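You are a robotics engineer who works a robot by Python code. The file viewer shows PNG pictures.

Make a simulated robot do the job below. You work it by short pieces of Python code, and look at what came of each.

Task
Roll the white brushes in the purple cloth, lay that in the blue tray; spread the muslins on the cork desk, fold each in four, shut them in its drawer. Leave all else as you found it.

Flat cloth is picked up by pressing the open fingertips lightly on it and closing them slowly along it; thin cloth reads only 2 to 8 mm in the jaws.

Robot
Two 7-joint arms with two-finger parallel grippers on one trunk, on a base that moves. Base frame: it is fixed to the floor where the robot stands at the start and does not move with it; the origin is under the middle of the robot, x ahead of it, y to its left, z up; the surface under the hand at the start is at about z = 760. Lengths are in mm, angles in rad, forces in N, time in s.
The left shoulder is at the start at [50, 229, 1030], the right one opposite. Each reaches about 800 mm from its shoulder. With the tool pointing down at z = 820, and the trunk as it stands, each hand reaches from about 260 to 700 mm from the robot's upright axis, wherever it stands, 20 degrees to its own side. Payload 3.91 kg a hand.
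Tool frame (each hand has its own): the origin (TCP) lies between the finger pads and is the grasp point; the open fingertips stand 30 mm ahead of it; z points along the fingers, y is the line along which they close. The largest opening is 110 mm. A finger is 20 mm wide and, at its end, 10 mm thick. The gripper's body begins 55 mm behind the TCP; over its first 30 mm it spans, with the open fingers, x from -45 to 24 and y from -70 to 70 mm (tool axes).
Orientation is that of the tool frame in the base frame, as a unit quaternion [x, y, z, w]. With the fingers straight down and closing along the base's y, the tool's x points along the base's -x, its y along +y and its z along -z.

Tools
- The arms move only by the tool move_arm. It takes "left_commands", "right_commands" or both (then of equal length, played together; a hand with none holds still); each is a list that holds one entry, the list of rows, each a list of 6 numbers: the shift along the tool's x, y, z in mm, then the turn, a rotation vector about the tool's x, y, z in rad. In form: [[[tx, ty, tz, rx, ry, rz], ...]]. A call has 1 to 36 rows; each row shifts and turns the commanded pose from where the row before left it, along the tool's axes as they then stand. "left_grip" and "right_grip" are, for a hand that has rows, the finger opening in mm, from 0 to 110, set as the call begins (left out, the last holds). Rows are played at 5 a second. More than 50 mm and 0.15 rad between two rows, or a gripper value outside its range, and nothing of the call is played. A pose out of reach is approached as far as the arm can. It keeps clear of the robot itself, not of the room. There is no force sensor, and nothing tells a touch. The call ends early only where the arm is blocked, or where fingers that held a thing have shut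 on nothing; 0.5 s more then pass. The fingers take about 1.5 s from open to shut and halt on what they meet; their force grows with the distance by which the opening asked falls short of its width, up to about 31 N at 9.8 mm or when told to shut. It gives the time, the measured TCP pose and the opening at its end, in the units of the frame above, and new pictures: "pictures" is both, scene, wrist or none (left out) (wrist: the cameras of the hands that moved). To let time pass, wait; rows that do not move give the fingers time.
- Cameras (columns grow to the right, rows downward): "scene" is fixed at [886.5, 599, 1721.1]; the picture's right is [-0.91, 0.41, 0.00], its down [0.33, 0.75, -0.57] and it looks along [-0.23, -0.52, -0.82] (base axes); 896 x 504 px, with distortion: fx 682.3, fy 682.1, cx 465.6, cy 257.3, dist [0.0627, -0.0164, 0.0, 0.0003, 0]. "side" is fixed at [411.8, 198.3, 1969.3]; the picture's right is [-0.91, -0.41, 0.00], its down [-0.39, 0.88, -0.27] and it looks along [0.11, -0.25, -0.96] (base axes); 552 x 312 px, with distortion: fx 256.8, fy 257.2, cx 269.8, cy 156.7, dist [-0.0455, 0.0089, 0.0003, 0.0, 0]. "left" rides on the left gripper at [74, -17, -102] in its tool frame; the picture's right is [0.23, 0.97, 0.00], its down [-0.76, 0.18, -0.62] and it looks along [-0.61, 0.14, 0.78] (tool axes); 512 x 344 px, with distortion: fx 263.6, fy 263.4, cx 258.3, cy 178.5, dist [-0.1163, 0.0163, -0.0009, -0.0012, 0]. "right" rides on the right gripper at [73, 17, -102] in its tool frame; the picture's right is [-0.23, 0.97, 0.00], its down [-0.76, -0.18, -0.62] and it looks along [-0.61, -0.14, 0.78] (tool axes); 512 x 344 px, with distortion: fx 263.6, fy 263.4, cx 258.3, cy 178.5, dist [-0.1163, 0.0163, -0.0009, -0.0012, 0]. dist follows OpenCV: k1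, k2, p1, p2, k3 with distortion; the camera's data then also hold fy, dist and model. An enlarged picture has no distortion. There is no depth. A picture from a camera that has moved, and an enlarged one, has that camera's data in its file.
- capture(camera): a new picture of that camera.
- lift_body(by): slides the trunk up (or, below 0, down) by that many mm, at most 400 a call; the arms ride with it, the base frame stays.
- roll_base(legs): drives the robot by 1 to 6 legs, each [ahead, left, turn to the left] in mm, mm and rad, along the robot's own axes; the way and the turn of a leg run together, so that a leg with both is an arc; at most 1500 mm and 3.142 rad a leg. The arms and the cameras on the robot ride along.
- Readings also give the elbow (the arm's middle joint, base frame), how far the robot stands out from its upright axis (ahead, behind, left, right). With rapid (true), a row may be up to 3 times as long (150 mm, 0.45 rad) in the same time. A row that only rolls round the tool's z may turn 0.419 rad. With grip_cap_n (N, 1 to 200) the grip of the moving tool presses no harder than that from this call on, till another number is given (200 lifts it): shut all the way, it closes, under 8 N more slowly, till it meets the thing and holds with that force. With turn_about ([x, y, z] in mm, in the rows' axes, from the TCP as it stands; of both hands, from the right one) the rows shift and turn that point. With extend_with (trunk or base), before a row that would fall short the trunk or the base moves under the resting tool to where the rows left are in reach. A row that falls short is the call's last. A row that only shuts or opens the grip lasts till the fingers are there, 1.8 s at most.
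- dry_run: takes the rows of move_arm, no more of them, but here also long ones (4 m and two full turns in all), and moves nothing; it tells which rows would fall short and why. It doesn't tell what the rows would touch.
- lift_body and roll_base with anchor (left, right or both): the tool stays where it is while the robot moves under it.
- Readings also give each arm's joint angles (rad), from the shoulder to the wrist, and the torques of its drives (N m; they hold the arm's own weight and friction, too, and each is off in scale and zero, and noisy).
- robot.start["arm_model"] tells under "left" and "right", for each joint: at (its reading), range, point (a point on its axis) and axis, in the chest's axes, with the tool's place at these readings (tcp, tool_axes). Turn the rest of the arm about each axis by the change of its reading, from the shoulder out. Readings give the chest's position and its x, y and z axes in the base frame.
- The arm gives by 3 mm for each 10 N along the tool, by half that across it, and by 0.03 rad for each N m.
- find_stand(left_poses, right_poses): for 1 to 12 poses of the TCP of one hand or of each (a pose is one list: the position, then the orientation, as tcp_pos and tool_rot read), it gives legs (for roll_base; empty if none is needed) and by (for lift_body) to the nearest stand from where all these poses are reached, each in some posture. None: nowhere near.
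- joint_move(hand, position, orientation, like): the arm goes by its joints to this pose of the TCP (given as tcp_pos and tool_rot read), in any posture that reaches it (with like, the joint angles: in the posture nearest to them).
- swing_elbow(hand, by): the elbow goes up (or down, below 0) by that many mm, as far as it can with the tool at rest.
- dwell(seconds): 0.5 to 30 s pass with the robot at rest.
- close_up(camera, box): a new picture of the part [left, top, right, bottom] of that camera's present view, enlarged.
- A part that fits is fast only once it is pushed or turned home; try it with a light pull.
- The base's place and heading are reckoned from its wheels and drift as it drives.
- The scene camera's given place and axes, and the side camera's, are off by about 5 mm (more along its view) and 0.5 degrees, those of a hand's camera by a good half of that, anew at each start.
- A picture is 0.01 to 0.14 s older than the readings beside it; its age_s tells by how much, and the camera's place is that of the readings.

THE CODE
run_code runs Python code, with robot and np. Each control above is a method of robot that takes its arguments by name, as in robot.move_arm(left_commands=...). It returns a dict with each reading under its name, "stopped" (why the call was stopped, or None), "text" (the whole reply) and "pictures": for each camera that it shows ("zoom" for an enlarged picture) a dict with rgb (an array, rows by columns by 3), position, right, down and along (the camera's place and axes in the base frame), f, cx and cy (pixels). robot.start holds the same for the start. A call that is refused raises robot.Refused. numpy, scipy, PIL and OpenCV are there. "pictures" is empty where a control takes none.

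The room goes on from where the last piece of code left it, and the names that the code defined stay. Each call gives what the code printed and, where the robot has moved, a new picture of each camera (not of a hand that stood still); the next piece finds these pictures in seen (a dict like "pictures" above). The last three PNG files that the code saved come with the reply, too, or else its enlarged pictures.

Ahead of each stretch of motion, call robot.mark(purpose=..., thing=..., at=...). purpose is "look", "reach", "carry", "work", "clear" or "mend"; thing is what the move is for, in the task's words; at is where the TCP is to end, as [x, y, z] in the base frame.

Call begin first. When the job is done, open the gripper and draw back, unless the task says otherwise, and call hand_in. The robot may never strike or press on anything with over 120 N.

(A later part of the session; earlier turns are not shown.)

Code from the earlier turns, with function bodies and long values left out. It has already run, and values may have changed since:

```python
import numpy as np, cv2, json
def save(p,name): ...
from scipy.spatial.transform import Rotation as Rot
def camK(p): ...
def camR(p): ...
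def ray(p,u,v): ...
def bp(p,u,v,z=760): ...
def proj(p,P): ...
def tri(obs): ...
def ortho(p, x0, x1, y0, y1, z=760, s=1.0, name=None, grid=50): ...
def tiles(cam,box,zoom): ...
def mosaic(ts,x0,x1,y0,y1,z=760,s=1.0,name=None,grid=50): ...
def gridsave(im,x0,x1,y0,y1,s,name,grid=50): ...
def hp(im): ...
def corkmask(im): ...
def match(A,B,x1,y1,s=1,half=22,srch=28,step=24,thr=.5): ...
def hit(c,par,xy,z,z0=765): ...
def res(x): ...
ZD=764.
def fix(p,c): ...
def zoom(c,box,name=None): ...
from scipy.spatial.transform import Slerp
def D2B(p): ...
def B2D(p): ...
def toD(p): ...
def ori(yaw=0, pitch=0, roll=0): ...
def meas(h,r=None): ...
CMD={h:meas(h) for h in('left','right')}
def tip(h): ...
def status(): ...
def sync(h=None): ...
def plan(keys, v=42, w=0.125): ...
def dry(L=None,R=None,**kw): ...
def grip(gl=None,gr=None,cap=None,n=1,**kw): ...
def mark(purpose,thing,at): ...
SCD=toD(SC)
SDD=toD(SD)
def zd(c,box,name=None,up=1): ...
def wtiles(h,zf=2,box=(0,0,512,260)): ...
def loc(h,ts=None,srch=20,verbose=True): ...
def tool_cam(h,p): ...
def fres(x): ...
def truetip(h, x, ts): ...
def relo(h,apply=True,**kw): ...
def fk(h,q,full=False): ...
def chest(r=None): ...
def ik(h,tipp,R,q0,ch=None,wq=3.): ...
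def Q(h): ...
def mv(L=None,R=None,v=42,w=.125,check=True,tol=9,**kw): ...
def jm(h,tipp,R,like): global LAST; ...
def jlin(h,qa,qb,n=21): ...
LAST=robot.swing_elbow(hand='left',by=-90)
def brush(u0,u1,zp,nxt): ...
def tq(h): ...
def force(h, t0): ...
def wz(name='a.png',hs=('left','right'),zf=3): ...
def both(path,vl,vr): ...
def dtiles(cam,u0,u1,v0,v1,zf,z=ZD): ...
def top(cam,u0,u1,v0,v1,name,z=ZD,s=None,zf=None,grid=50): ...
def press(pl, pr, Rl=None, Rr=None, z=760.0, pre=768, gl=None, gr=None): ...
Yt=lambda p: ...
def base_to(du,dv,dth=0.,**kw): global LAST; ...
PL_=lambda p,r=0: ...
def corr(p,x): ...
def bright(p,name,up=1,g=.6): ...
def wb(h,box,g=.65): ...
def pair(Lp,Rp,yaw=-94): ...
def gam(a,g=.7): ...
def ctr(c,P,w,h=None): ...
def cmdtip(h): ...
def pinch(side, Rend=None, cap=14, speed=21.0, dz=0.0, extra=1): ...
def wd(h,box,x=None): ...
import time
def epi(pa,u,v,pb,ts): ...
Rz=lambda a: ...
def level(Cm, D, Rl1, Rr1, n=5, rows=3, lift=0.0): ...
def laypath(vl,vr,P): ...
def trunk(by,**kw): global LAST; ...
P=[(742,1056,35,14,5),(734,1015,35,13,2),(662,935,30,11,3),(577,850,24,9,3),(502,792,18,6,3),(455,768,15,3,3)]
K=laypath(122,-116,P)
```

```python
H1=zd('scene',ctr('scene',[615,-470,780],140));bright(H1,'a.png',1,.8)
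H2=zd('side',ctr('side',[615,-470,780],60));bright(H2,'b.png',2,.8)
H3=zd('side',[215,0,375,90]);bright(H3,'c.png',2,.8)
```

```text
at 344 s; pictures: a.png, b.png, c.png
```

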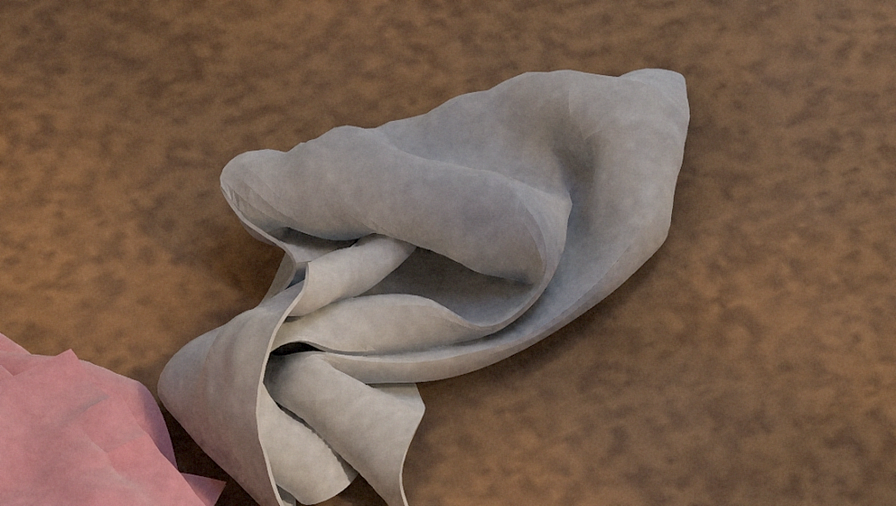

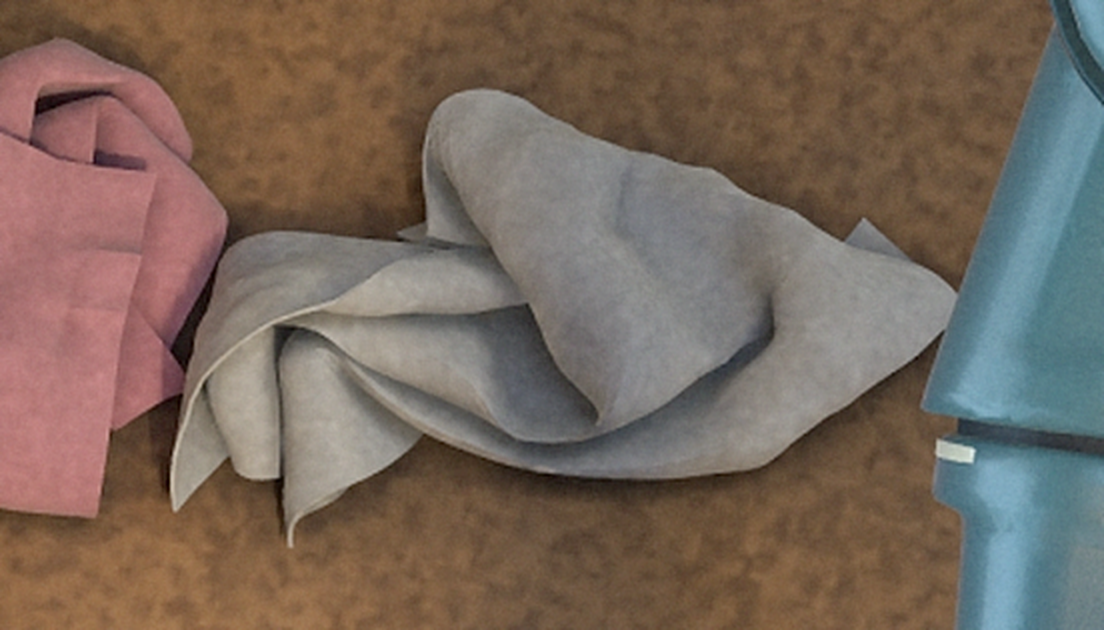

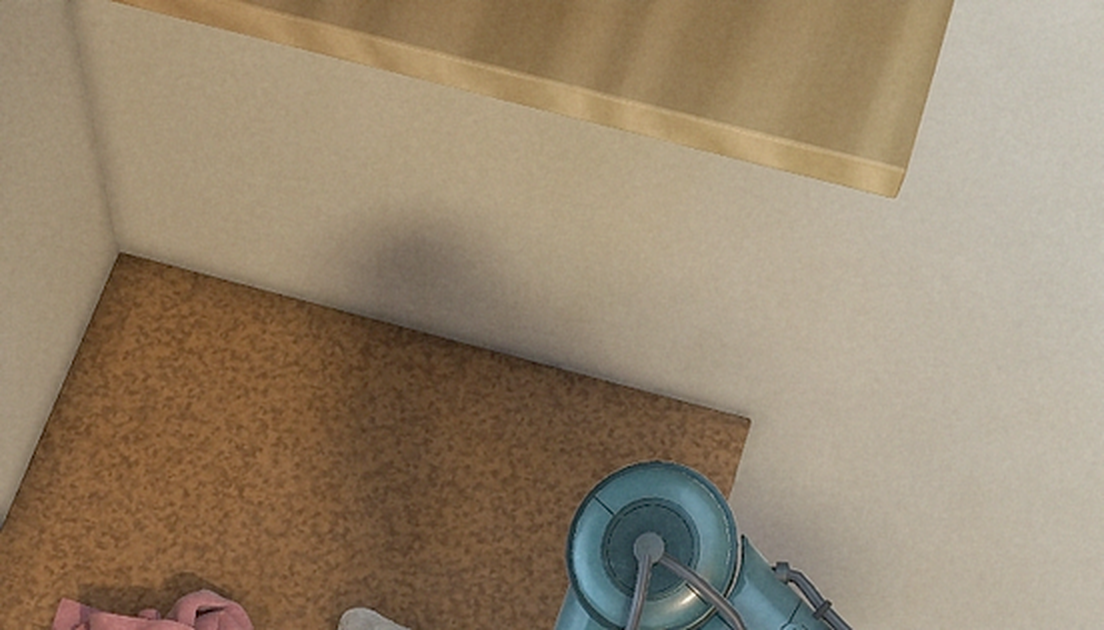

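```python
H4=zd('scene',ctr('scene',[680,-420,780],100));bright(H4,'a.png',1,.7)
H5=zd('scene',ctr('scene',[790,-450,790],150));bright(H5,'b.png',1,.8)
H6=zd('side',ctr('side',[790,-450,780],60));bright(H6,'c.png',2,.8)
```

```text
at 344 s; pictures: a.png, b.png, c.png
```

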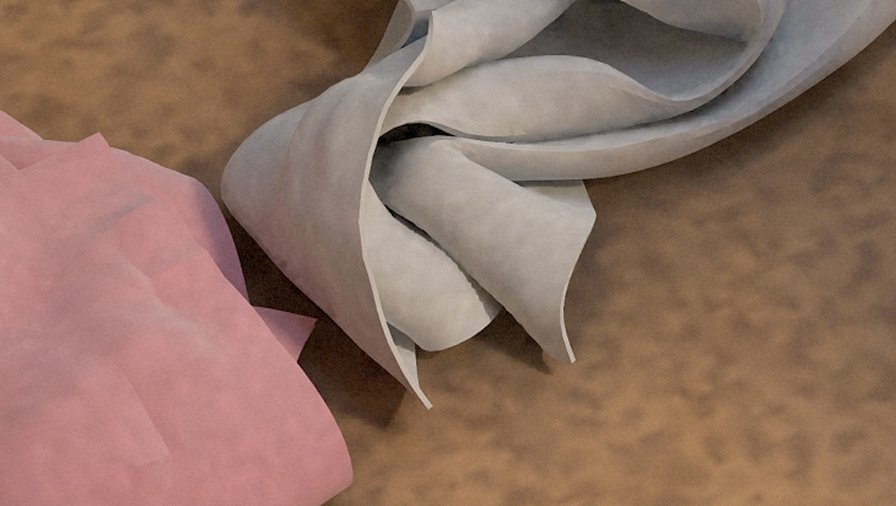

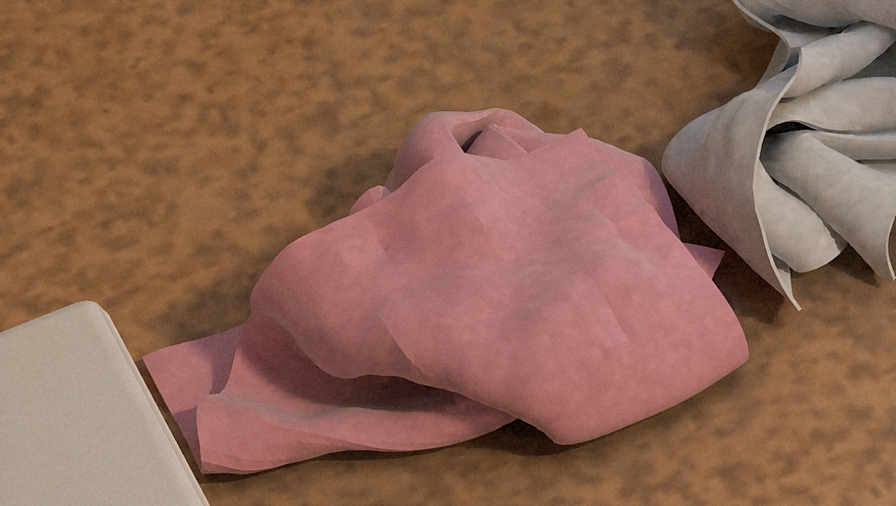

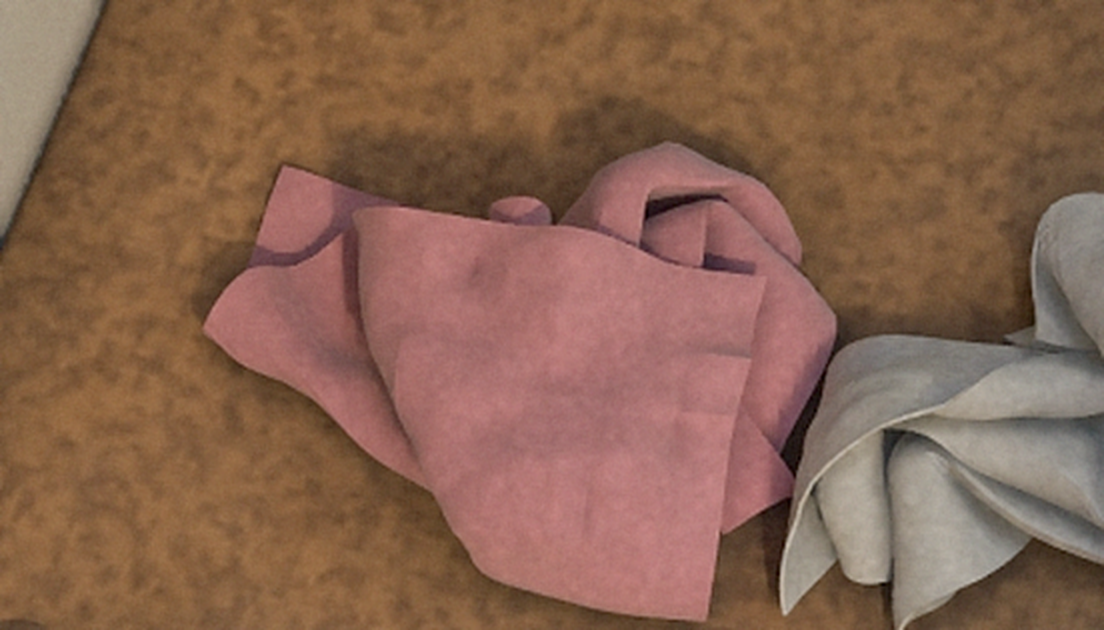

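```python
for nm,o in dict(Q1=[(H4,430,408),(H2,175/2,511/2)],Q2=[(H4,573,362),(H2,290/2,546/2)],
   Q1kink=[(H4,381,135),(H2,280/2,320/2)],Q2k=[(H4,597,215),(H2,345/2,490/2)],Q2k2=[(H4,582,181),(H2,420/2,436/2)],
   lobe=[(H4,430,350),(H2,240/2,478/2)],lobe2=[(H4,498,312),(H2,281/2,478/2)],Q1low=[(H4,413,340),(H2,228/2,457/2)],
   P1=[(H5,582,128),(H6,765/2,277/2)],P2=[(H5,143,357),(H6,284/2,165/2)],P3=[(H5,724,250),(H6,795/2,485/2)],Pf=[(H5,749,358),(H6,707/2,620/2)],
   Pf2=[(H5,203,473),(H6,203/2,330/2)],Pe=[(H5,465,152),(H6,640/2,245/2)]).items():
    X,e=tri(o);print(nm,X.round(1),e)
def curve(pa,A,pb,B):
    # points of polyline A (picture pa) matched on polyline B (picture pb) by their epipolar lines
    B=np.array(B,float);Bd=np.vstack([np.linspace(B[i],B[i+1],60) for i in range(len(B)-1)])
    for a in A:
        best=min((sum(np.abs(x).sum() for x in tri([(pa,*a),(pb,*b)])[1]),i) for i,b in enumerate(Bd))
        print(a,tri([(pa,*a),(pb,*Bd[best[1]])])[0].round(1),round(best[0],1))
print('Q1 top');curve(H4,[(405,370),(385,325),(366,265),(362,210),(372,155)],H2,np.array([(175,511),(176,470),(185,425),(200,380),(235,345),(280,320)])/2)
print('Q2 top');curve(H4,[(564,335),(563,305),(573,268),(590,230)],H2,np.array([(290,546),(292,525),(315,510),(345,490),(385,468),(420,436)])/2)
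```

```text
Q1 [ 701.2 -387.3  774.7] [array([-0.1, -0.4]), array([0.2, 0.2])]
Q2 [ 668.3 -389.3  769.1] [array([-0.7, -0.7]), array([0.3, 0.4])]
Q1kink [ 685.3 -437.5  803.1] [array([-2.7, -1.9]), array([0.7, 1.3])]
Q2k [ 654.1 -397.6  797.5] [array([2.1, 0.7]), array([-0.2, -0.6])]
Q2k2 [ 644.3 -431.8  772.6] [array([4.2, 1.8]), array([-0.5, -1.5])]
lobe [ 690.7 -408.4  765.8] [array([9.8, 4.5]), array([-1.5, -3.5])]
lobe2 [ 676.7 -406.9  772.7] [array([ 0.3, -0.2]), array([0.1, 0.1])]
Q1low [ 694.2 -410.8  769.5] [array([4.2, 1.7]), array([-0.5, -1.4])]
P1 [ 734.2 -473.2  797.6] [array([-0.1, -0.3]), array([0.2, 0.2])]
P2 [ 886.2 -481.4  767.6] [array([-0.1, -0.3]), array([0.2, 0.2])]
P3 [ 711.  -426.4  772.2] [array([-1.9, -1.2]), array([0.7, 1.3])]
Pf [ 722.2 -381.1  769.9] [array([0.6, 0. ]), array([ 0.1, -0.1])]
Pf2 [ 887.2 -421.4  772.8] [array([-1.7, -1.1]), array([0.7, 1.1])]
Pe [ 770.5 -469.9  806.4] [array([8.3, 4.1]), array([-2.1, -4.5])]
Q1 top
(405, 370) [ 702.7 -393.9  780.9] 0.8
(385, 325) [ 703.  -400.6  788.4] 0.6
(366, 265) [ 701.9 -408.8  798.2] 0.7
(362, 210) [ 698.9 -413.2  808.7] 0.7
(372, 155) [ 692.9 -418.3  817. ] 0.7
Q2 top
(564, 335) [ 668.3 -391.2  775.4] 0.7
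(563, 305) [ 663.6 -403.   771.2] 0.7
(573, 268) [ 656.4 -413.9  768.9] 0.7
(590, 230) [ 651.6 -412.5  779. ] 0.7
at 344 s; pictures: none, as the robot has not moved
```

```python
Ms=top('scene',400,800,-220,220,None,s=2.0,grid=0) if 0 else mosaic(dtiles('scene',400,800,-220,220,3.5,ZD),400,800,-220,220,z=ZD,s=2.)
m=(Ms[...,1].astype(int)>Ms[...,0].astype(int)+3);print('area',m.sum()/4, (m.sum()/4)**.5)
F1=zd('scene',ctr('scene',[700,-20,770],200));F2=zd('side',ctr('side',[700,-20,770],110))
def both_cams(us,vs,ud,vd,z=ZD):
    # a point read off the scene and the side top views -> its true place
    a=proj(SCD,np.array([us,vs,z],float))[0];b=proj(SDD,np.array([ud,vd,z],float))[0]
    return tri([(SCD,*a),(SDD,*b)])[0].round(1)
print('FL',both_cams(715.5,92,719,95),'FR',both_cams(694,-143.5,702,-138))
mark('reach','green muslin',[706,80,790])
mv(L=[([560,100,815],ori(-92),4),([707,80,795],ori(-94),4)],R=[([560,-126,815],ori(-92),4),([689,-124,795],ori(-94),4)],gl=30,gr=30)
xl,tl=relo('left');xr,tr=relo('right')
mosaic([corr(p,xl) for p in tl],660,760,40,140,z=770,s=6,name='a.png',grid=10)
mosaic([corr(p,xr) for p in tr],640,740,-180,-80,z=774,s=6,name='b.png',grid=10);wz('c.png',zf=1.5)
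```

```text
area 73707.5 271.4912521610963
FL [717.2  95.2 771.5] FR [ 698.2 -134.   779. ]
left 8 rows tip [706.35  79.35 796.87] err [-0.61 -0.62  1.87] w 29.7
right 8 rows tip [ 688.42 -124.82  796.71] err [-0.47 -0.57  1.71] w 30.0
left n 211 cam shift [ 2.77 -0.03 -1.75] rot mrad [ 9.83  0.94 14.06] med 0.08 tip shift [ 3.68  1.45 -2.48]
left true tip [701.78  80.67 798.71] off [1.65 6.69 1.81] was [ 6.21  5.37 -0.03] rot [10.03 -0.48 11.75]
right n 108 cam shift [-2.48  3.23 -0.76] rot mrad [-3.31  6.83  1.13] med 0.12 tip shift [-3.3   2.77 -0.37]
right true tip [ 687.91 -122.72  796.33] off [-3.28  0.77  1.03] was [-2.76 -1.33  1.41] rot [-3.8   7.01  1.28]
at 346 s; pictures: scene, right, left, side, a.png, b.png, c.png
```

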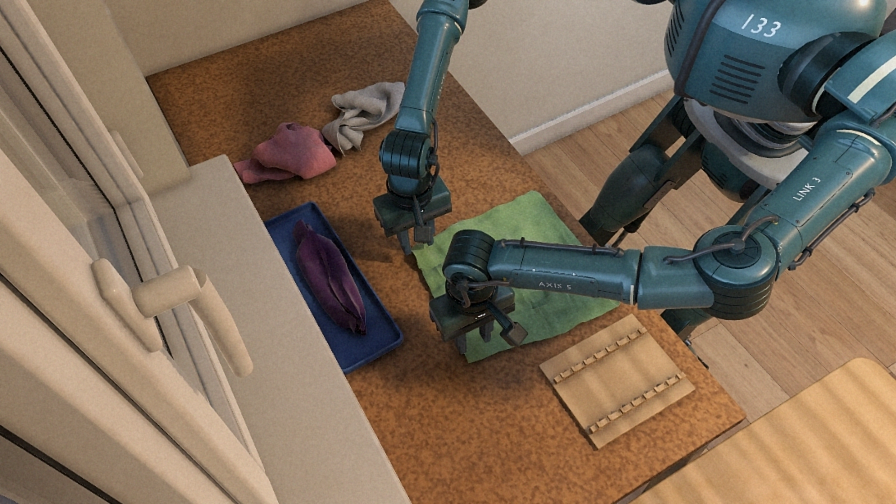

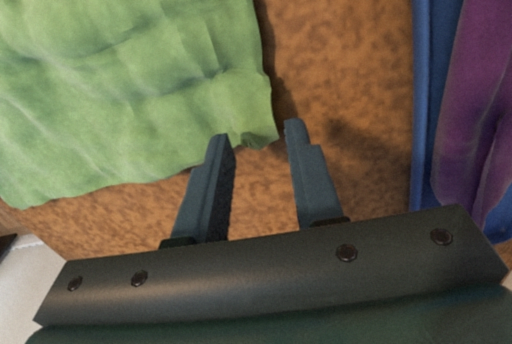

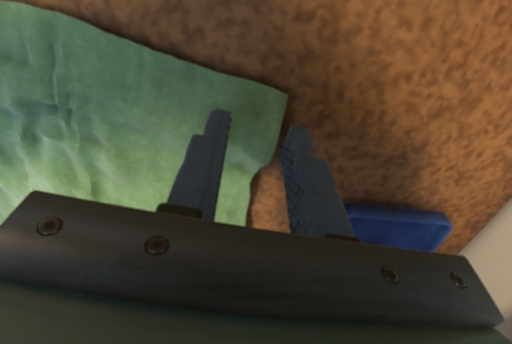

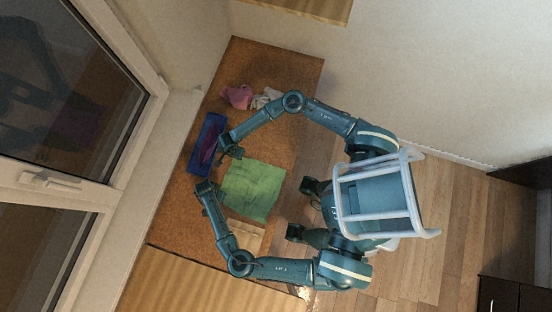

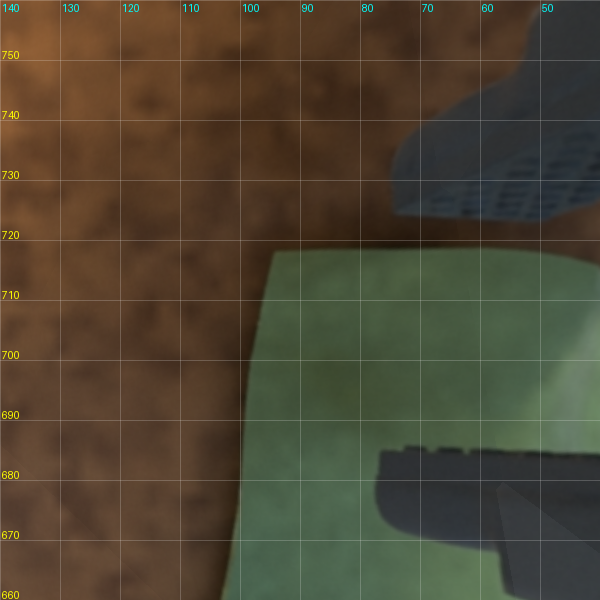

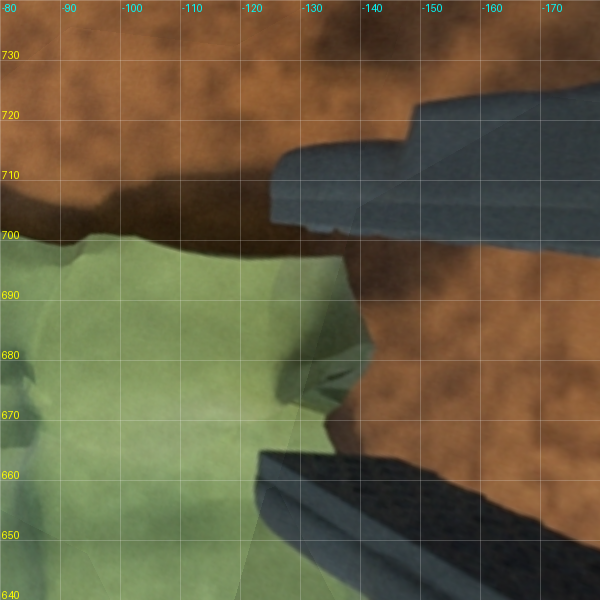

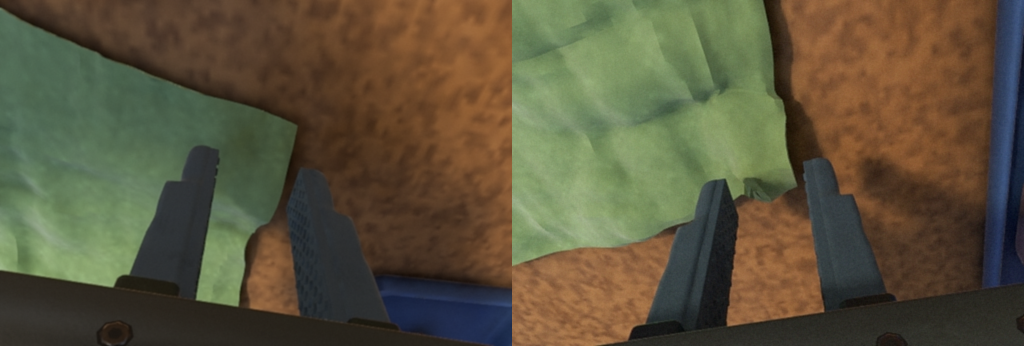

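```python
sync()
mark('reach','green muslin',[713,82,762])
press([713,82],[694,-123],ori(-91),ori(-92),z=760.5,pre=772)
wz('c.png',zf=2)
```

```text
{'left': (760.5, np.float64(1.6)), 'right': (760.5, np.float64(2.4))}
at 348 s; pictures: scene, right, left, side, c.png
```

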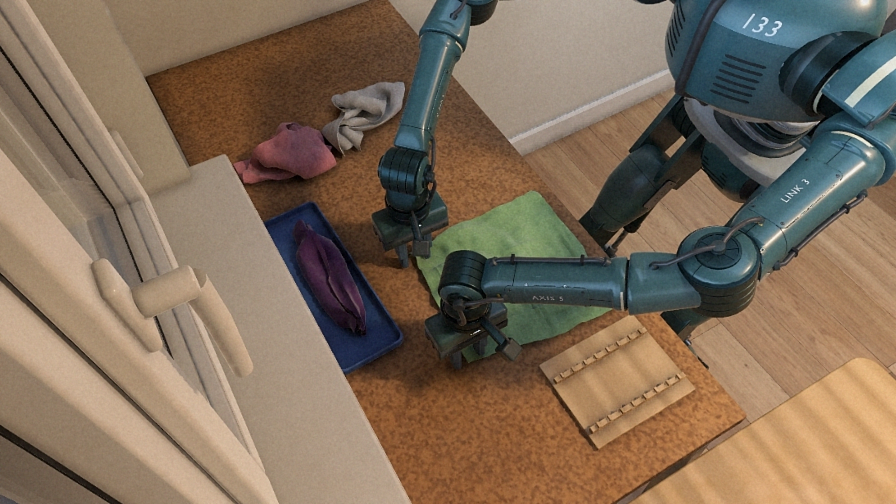

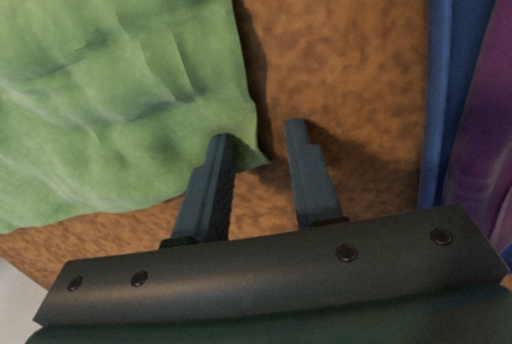

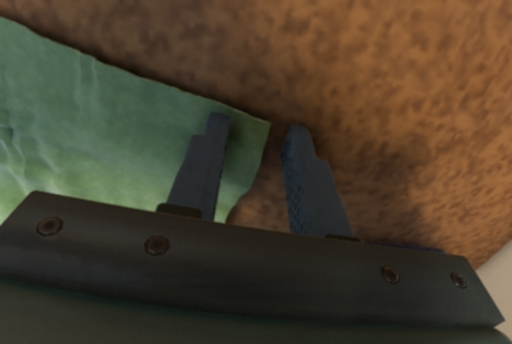

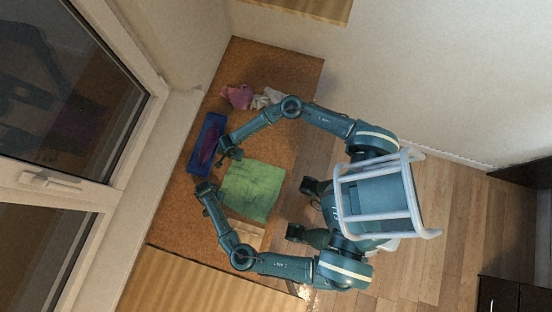

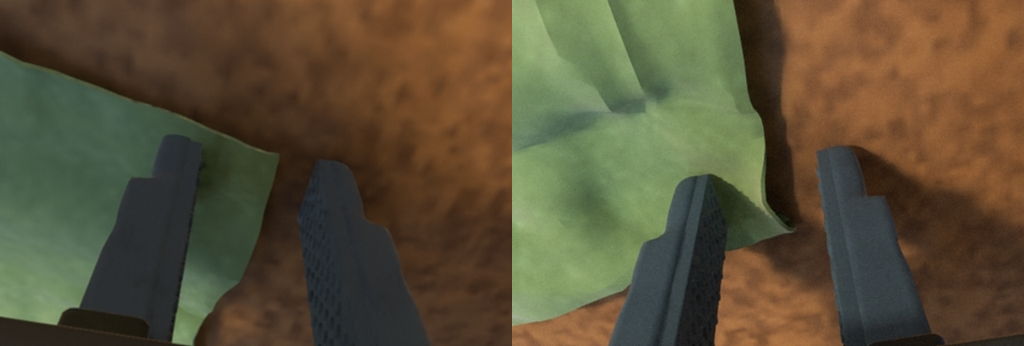

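```python
pinch({'left':-1,'right':-1})
wz('c.png',zf=2)
```

```text
left 9 rows tip [699.85  81.14 762.51] err [ 0.76 -1.1   2.01] w 2.0
right 9 rows tip [ 681.93 -122.94  762.23] err [ 1.56 -0.45  1.73] w 2.0
at 350 s; pictures: scene, right, left, side, c.png
```

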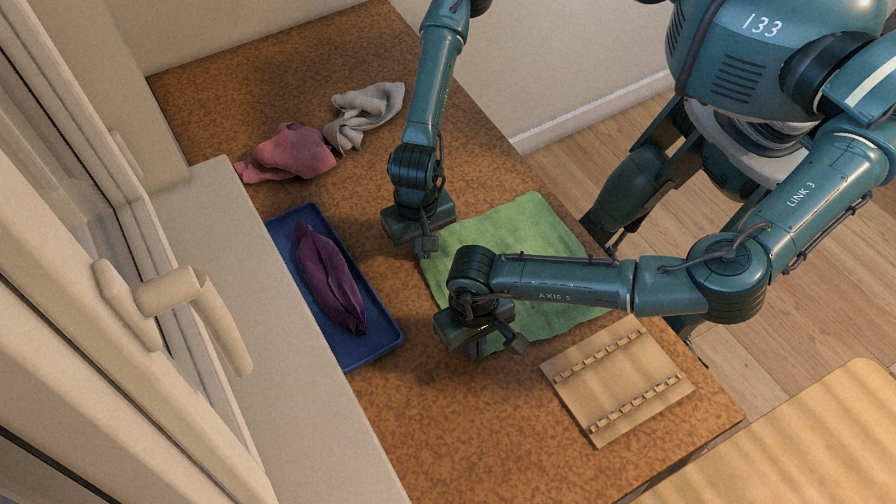

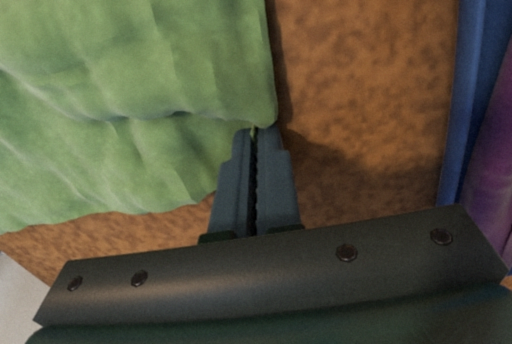

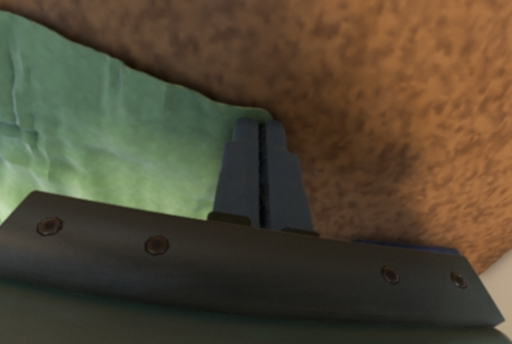

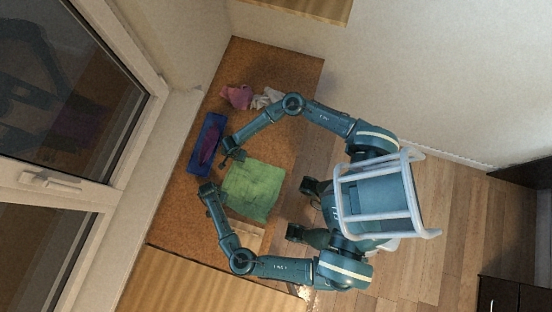

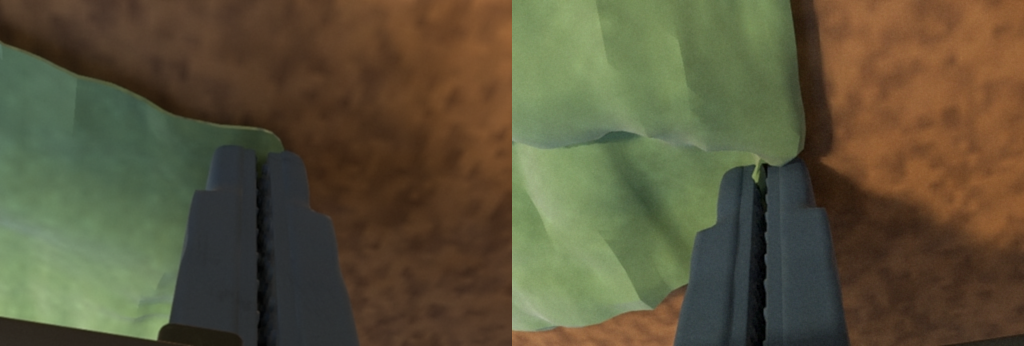

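```python
mark('work','green muslin',[700,102,775])
mv(L=[([700,88,770],ori(-92),2),([700,101,775],ori(-93),3)],R=[([682,-126,770],ori(-93),2),([683,-131,775],ori(-93),3)])
top('side',400,800,-220,220,'a.png');top('scene',400,800,-220,220,'b.png');wz('c.png',zf=1.3)
```

```text
left 5 rows tip [701.49 100.79 774.71] err [ 1.41 -0.12 -0.29] w 1.7
right 5 rows tip [ 684.1  -131.25  774.63] err [ 0.88 -0.36 -0.37] w 2.0
at 352 s; pictures: scene, right, left, side, a.png, b.png, c.png
```

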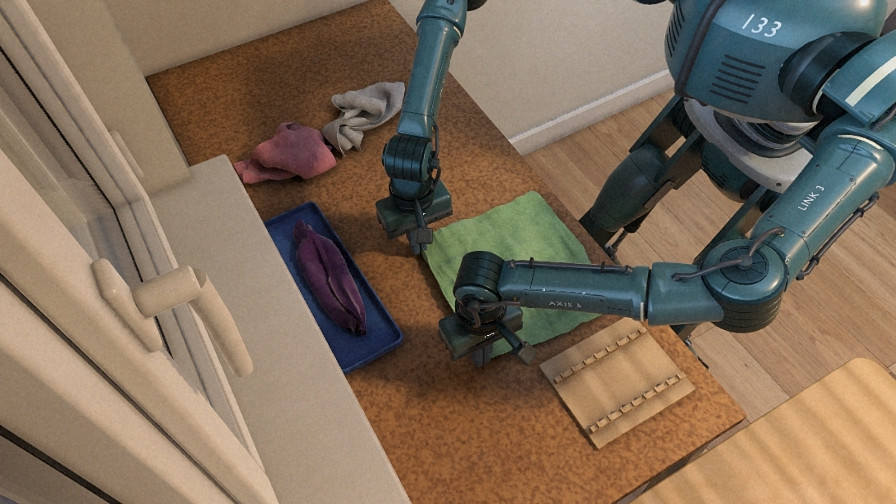

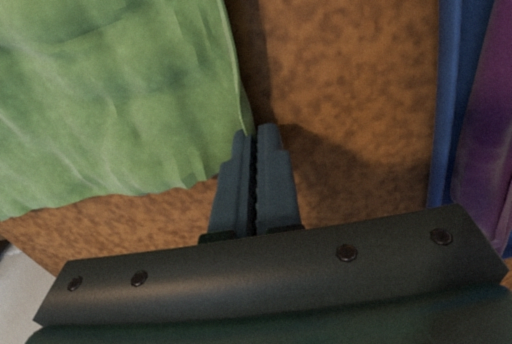

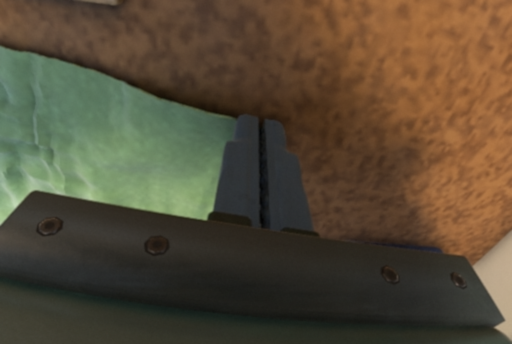

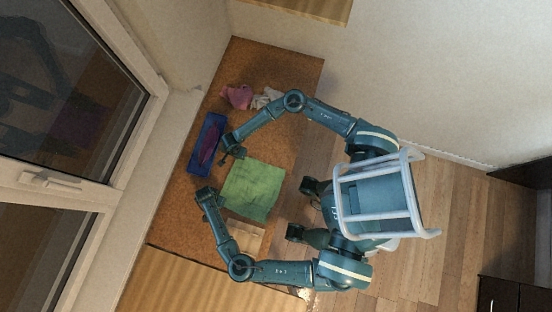

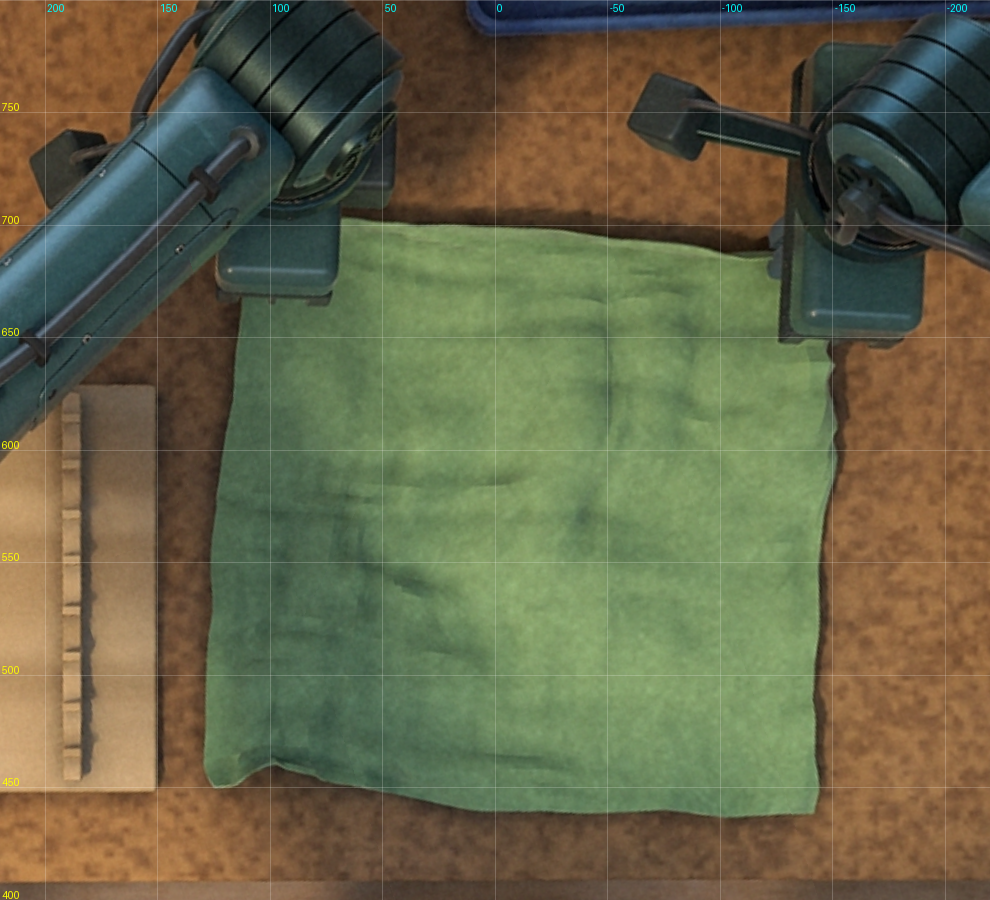

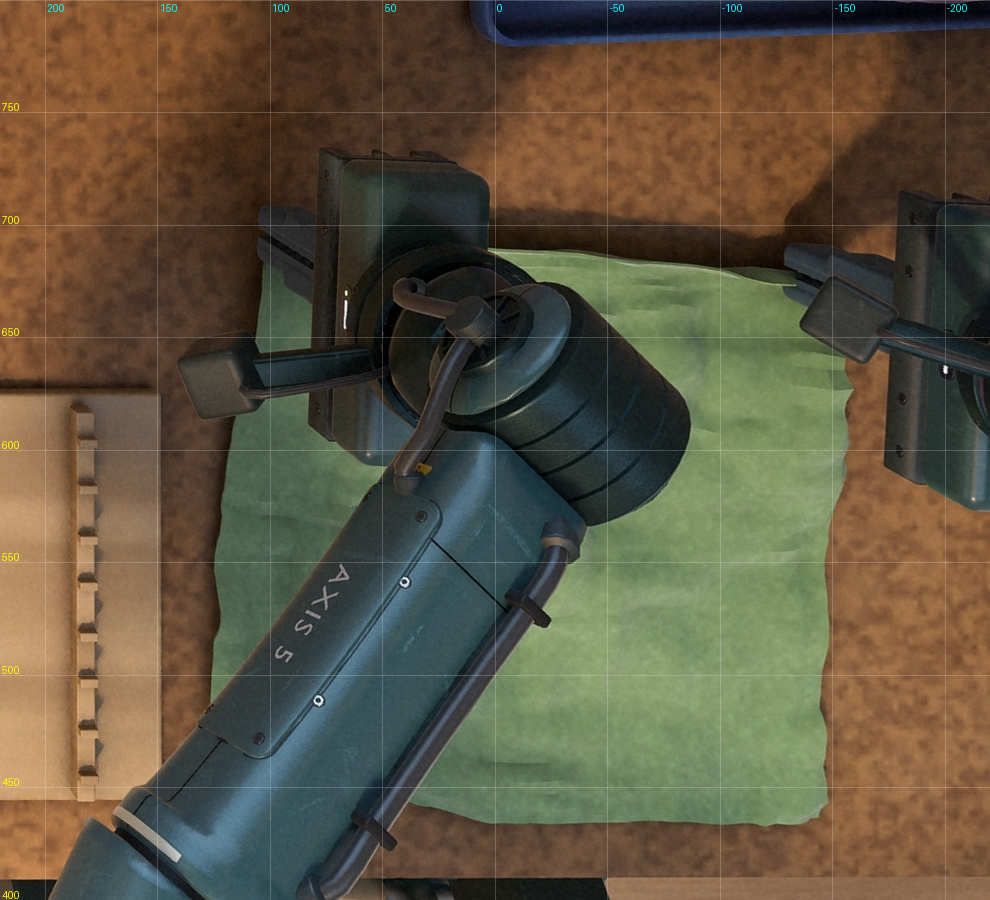

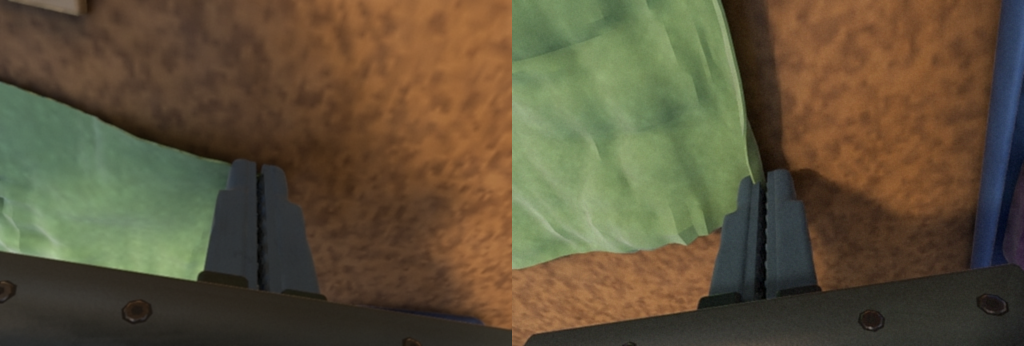

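```python
def arc(p0,p1,h,R0_,R1_,S=(.1,.3,.53,.77,.94,1.),H=(.42,.88,1,.72,.22,0),rows=(2,2,2,2,2,2)):
    sl=Slerp([0,1],Rot.concatenate([R0_,R1_]));p0=np.array(p0,float);p1=np.array(p1,float)
    return [(p0+(p1-p0)*s+[0,0,h*k],sl(s),n) for s,k,n in zip(S,H,rows)]
mark('work','green muslin',[465,108,772])
mv(L=arc(cmdtip('left'),[463,108,773],72,CMD['left'][1],ori(-93,10)),R=arc(cmdtip('right'),[451,-125,773],72,CMD['right'][1],ori(-93,10)))
xl,tl=relo('left');xr,tr=relo('right')
top('side',400,700,-200,200,'a.png');top('scene',400,700,-200,200,'b.png');wz('c.png',zf=1.3)
```

```text
left 12 rows tip [463.68 108.51 772.11] err [ 0.44  0.66 -0.94] w 1.7
right 12 rows tip [ 451.79 -124.51  772.2 ] err [ 0.73  0.35 -0.81] w 2.0
left n 170 cam shift [ 6.07 -3.17 -2.53] rot mrad [ 18.74 -12.03  15.22] med 0.08 tip shift [ 8.71 -0.17 -3.41]
left true tip [467.83 106.82 770.72] off [5.8  5.   0.42] was [1.65 6.69 1.81] rot [ 19.4  -13.44  12.99]
right n 115 cam shift [-1.81  1.18  0.68] rot mrad [-1.3   7.98 -0.19] med 0.09 tip shift [-2.9   1.01  0.76]
right true tip [ 451.95 -126.29  773.27] off [-3.11 -1.01  2.11] was [-3.28  0.77  1.03] rot [-1.82  8.16 -0.13]
at 354 s; pictures: scene, right, left, side, a.png, b.png, c.png
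```

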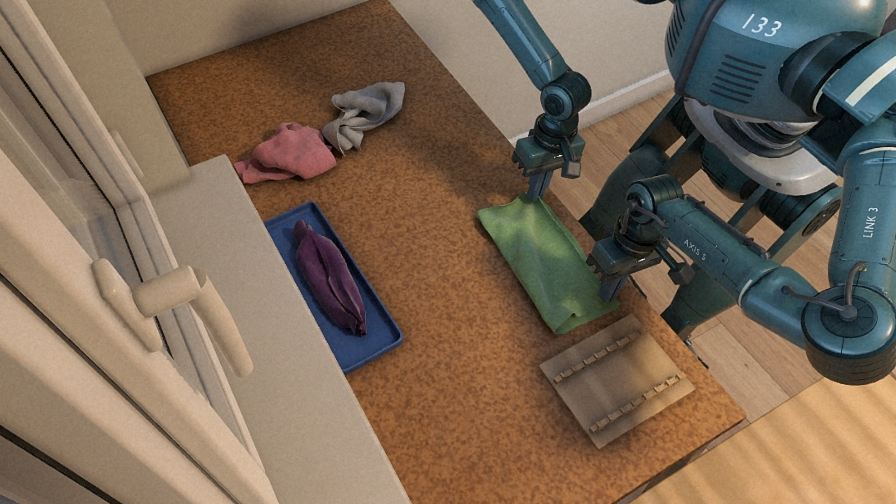

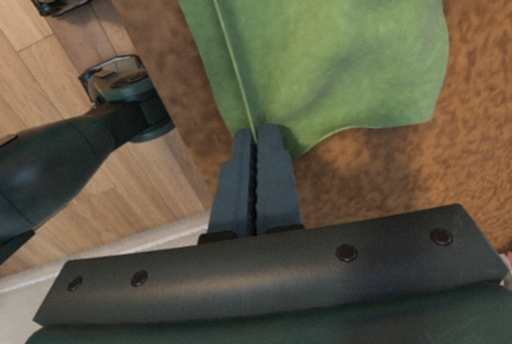

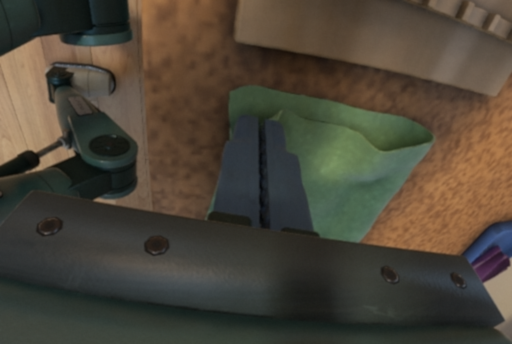

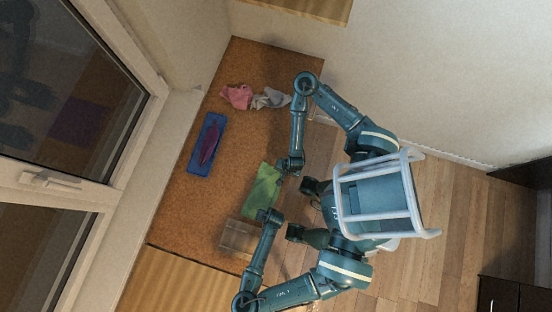

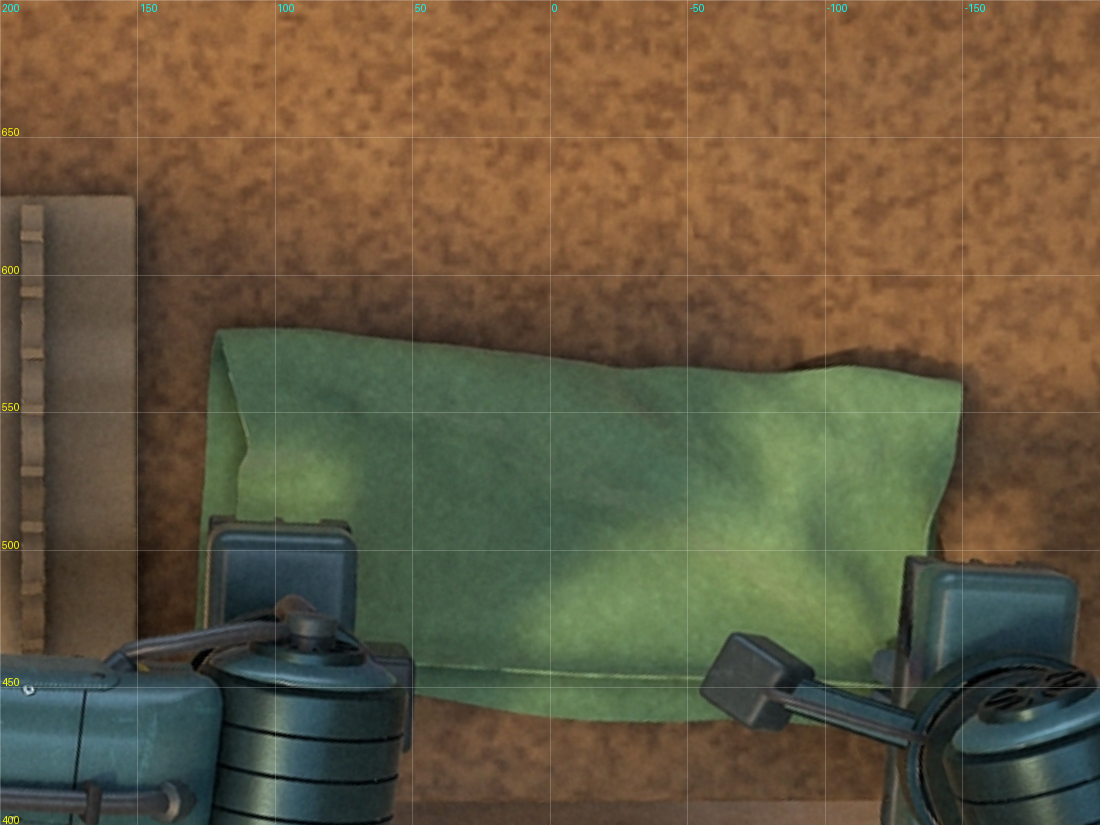

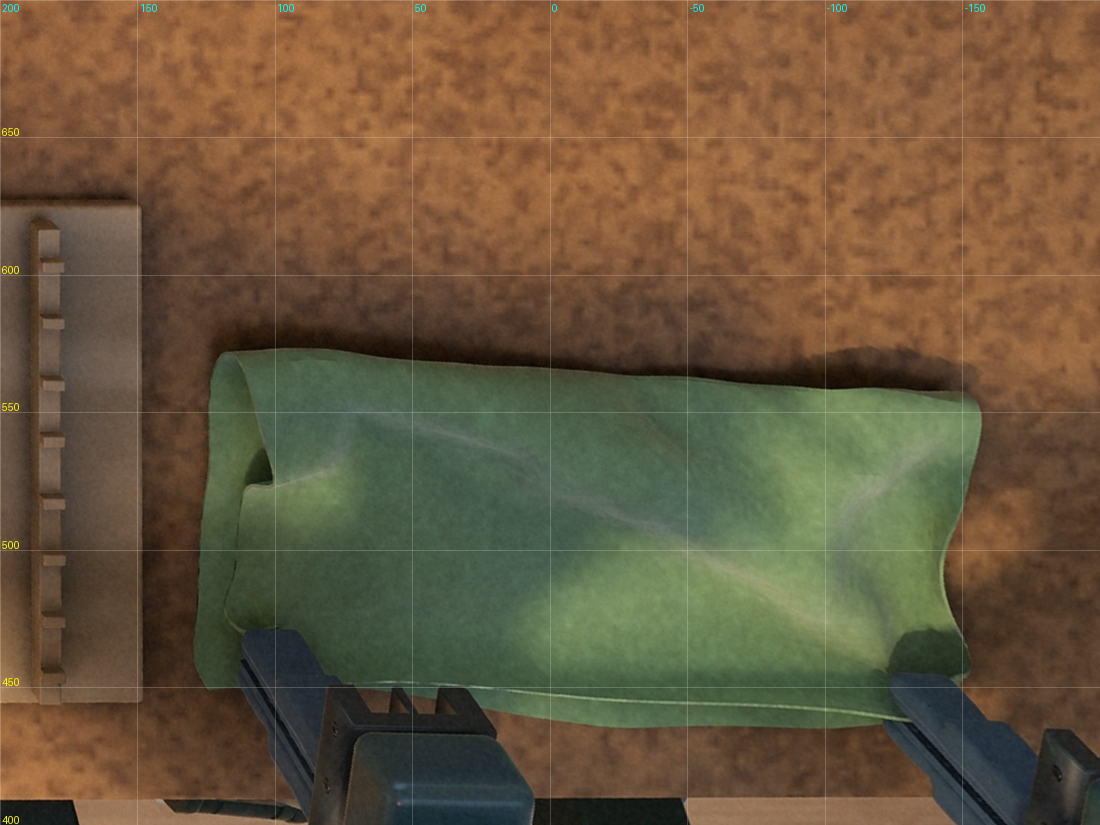

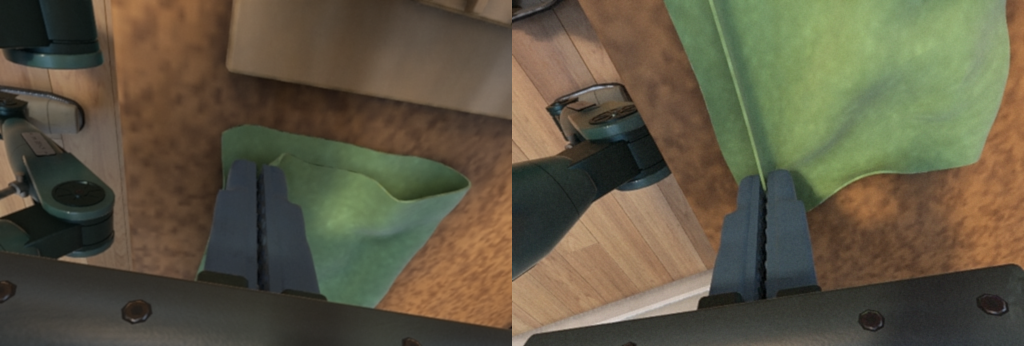

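```python
mv(L=[([464,112,770.5],None,2)],R=[([450,-121,771],None,2)])
mark('clear','green muslin',[432,112,790])
mv(L=[([453,112,770],ori(-93,3),2),([434,113,769.5],ori(-93,0),3),([436,112,795],ori(-90,0),2)],
   R=[([439,-122,770],ori(-93,3),2),([421,-124,769.5],ori(-93,0),3),([424,-128,795],ori(-90,0),2)],gl=26,gr=26)
mark('reach','green muslin',[497,-135,800])
mv(L=[([470,20,822],ori(-50),6),([497,-136,803],ori(-3),7)],R=[([470,-250,840],ori(-90,0,10),6),([540,-350,880],ori(-90,0,25),7)],gl=34,gr=26)
xl,tl=relo('left')
top('side',400,700,-200,200,'a.png');top('scene',400,700,-200,200,'b.png')
mosaic([corr(p,xl) for p in tl],430,580,-190,-90,z=766,s=5,name='c.png',grid=10);
```

```text
left 2 rows tip [464.95 112.83 768.81] err [ 0.74  0.93 -1.73] w 1.7
right 2 rows tip [ 451.14 -120.16  770.67] err [ 1.08  0.7  -0.34] w 2.3
left 7 rows tip [436.67 112.93 794.22] err [ 0.58  0.93 -0.78] w 25.7
right 7 rows tip [ 424.87 -127.23  793.51] err [ 0.73  0.65 -1.49] w 26.1
left 13 rows tip [ 497.35 -135.32  801.32] err [ 0.16  0.58 -1.68] w 33.7
right 13 rows tip [ 539.25 -350.17  878.61] err [-0.79 -0.15 -1.38] w 26.1
left n 59 cam shift [11.06  3.46 -4.29] rot mrad [15.99 -7.22 14.75] med 0.1 tip shift [11.77  6.7  -3.48]
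left true tip [ 498.02 -135.82  801.55] off [6.47 4.5  0.65] was [5.8  5.   0.42] rot [17.44 -6.97 12.47]
at 360 s; pictures: scene, right, left, side, a.png, b.png, c.png
```

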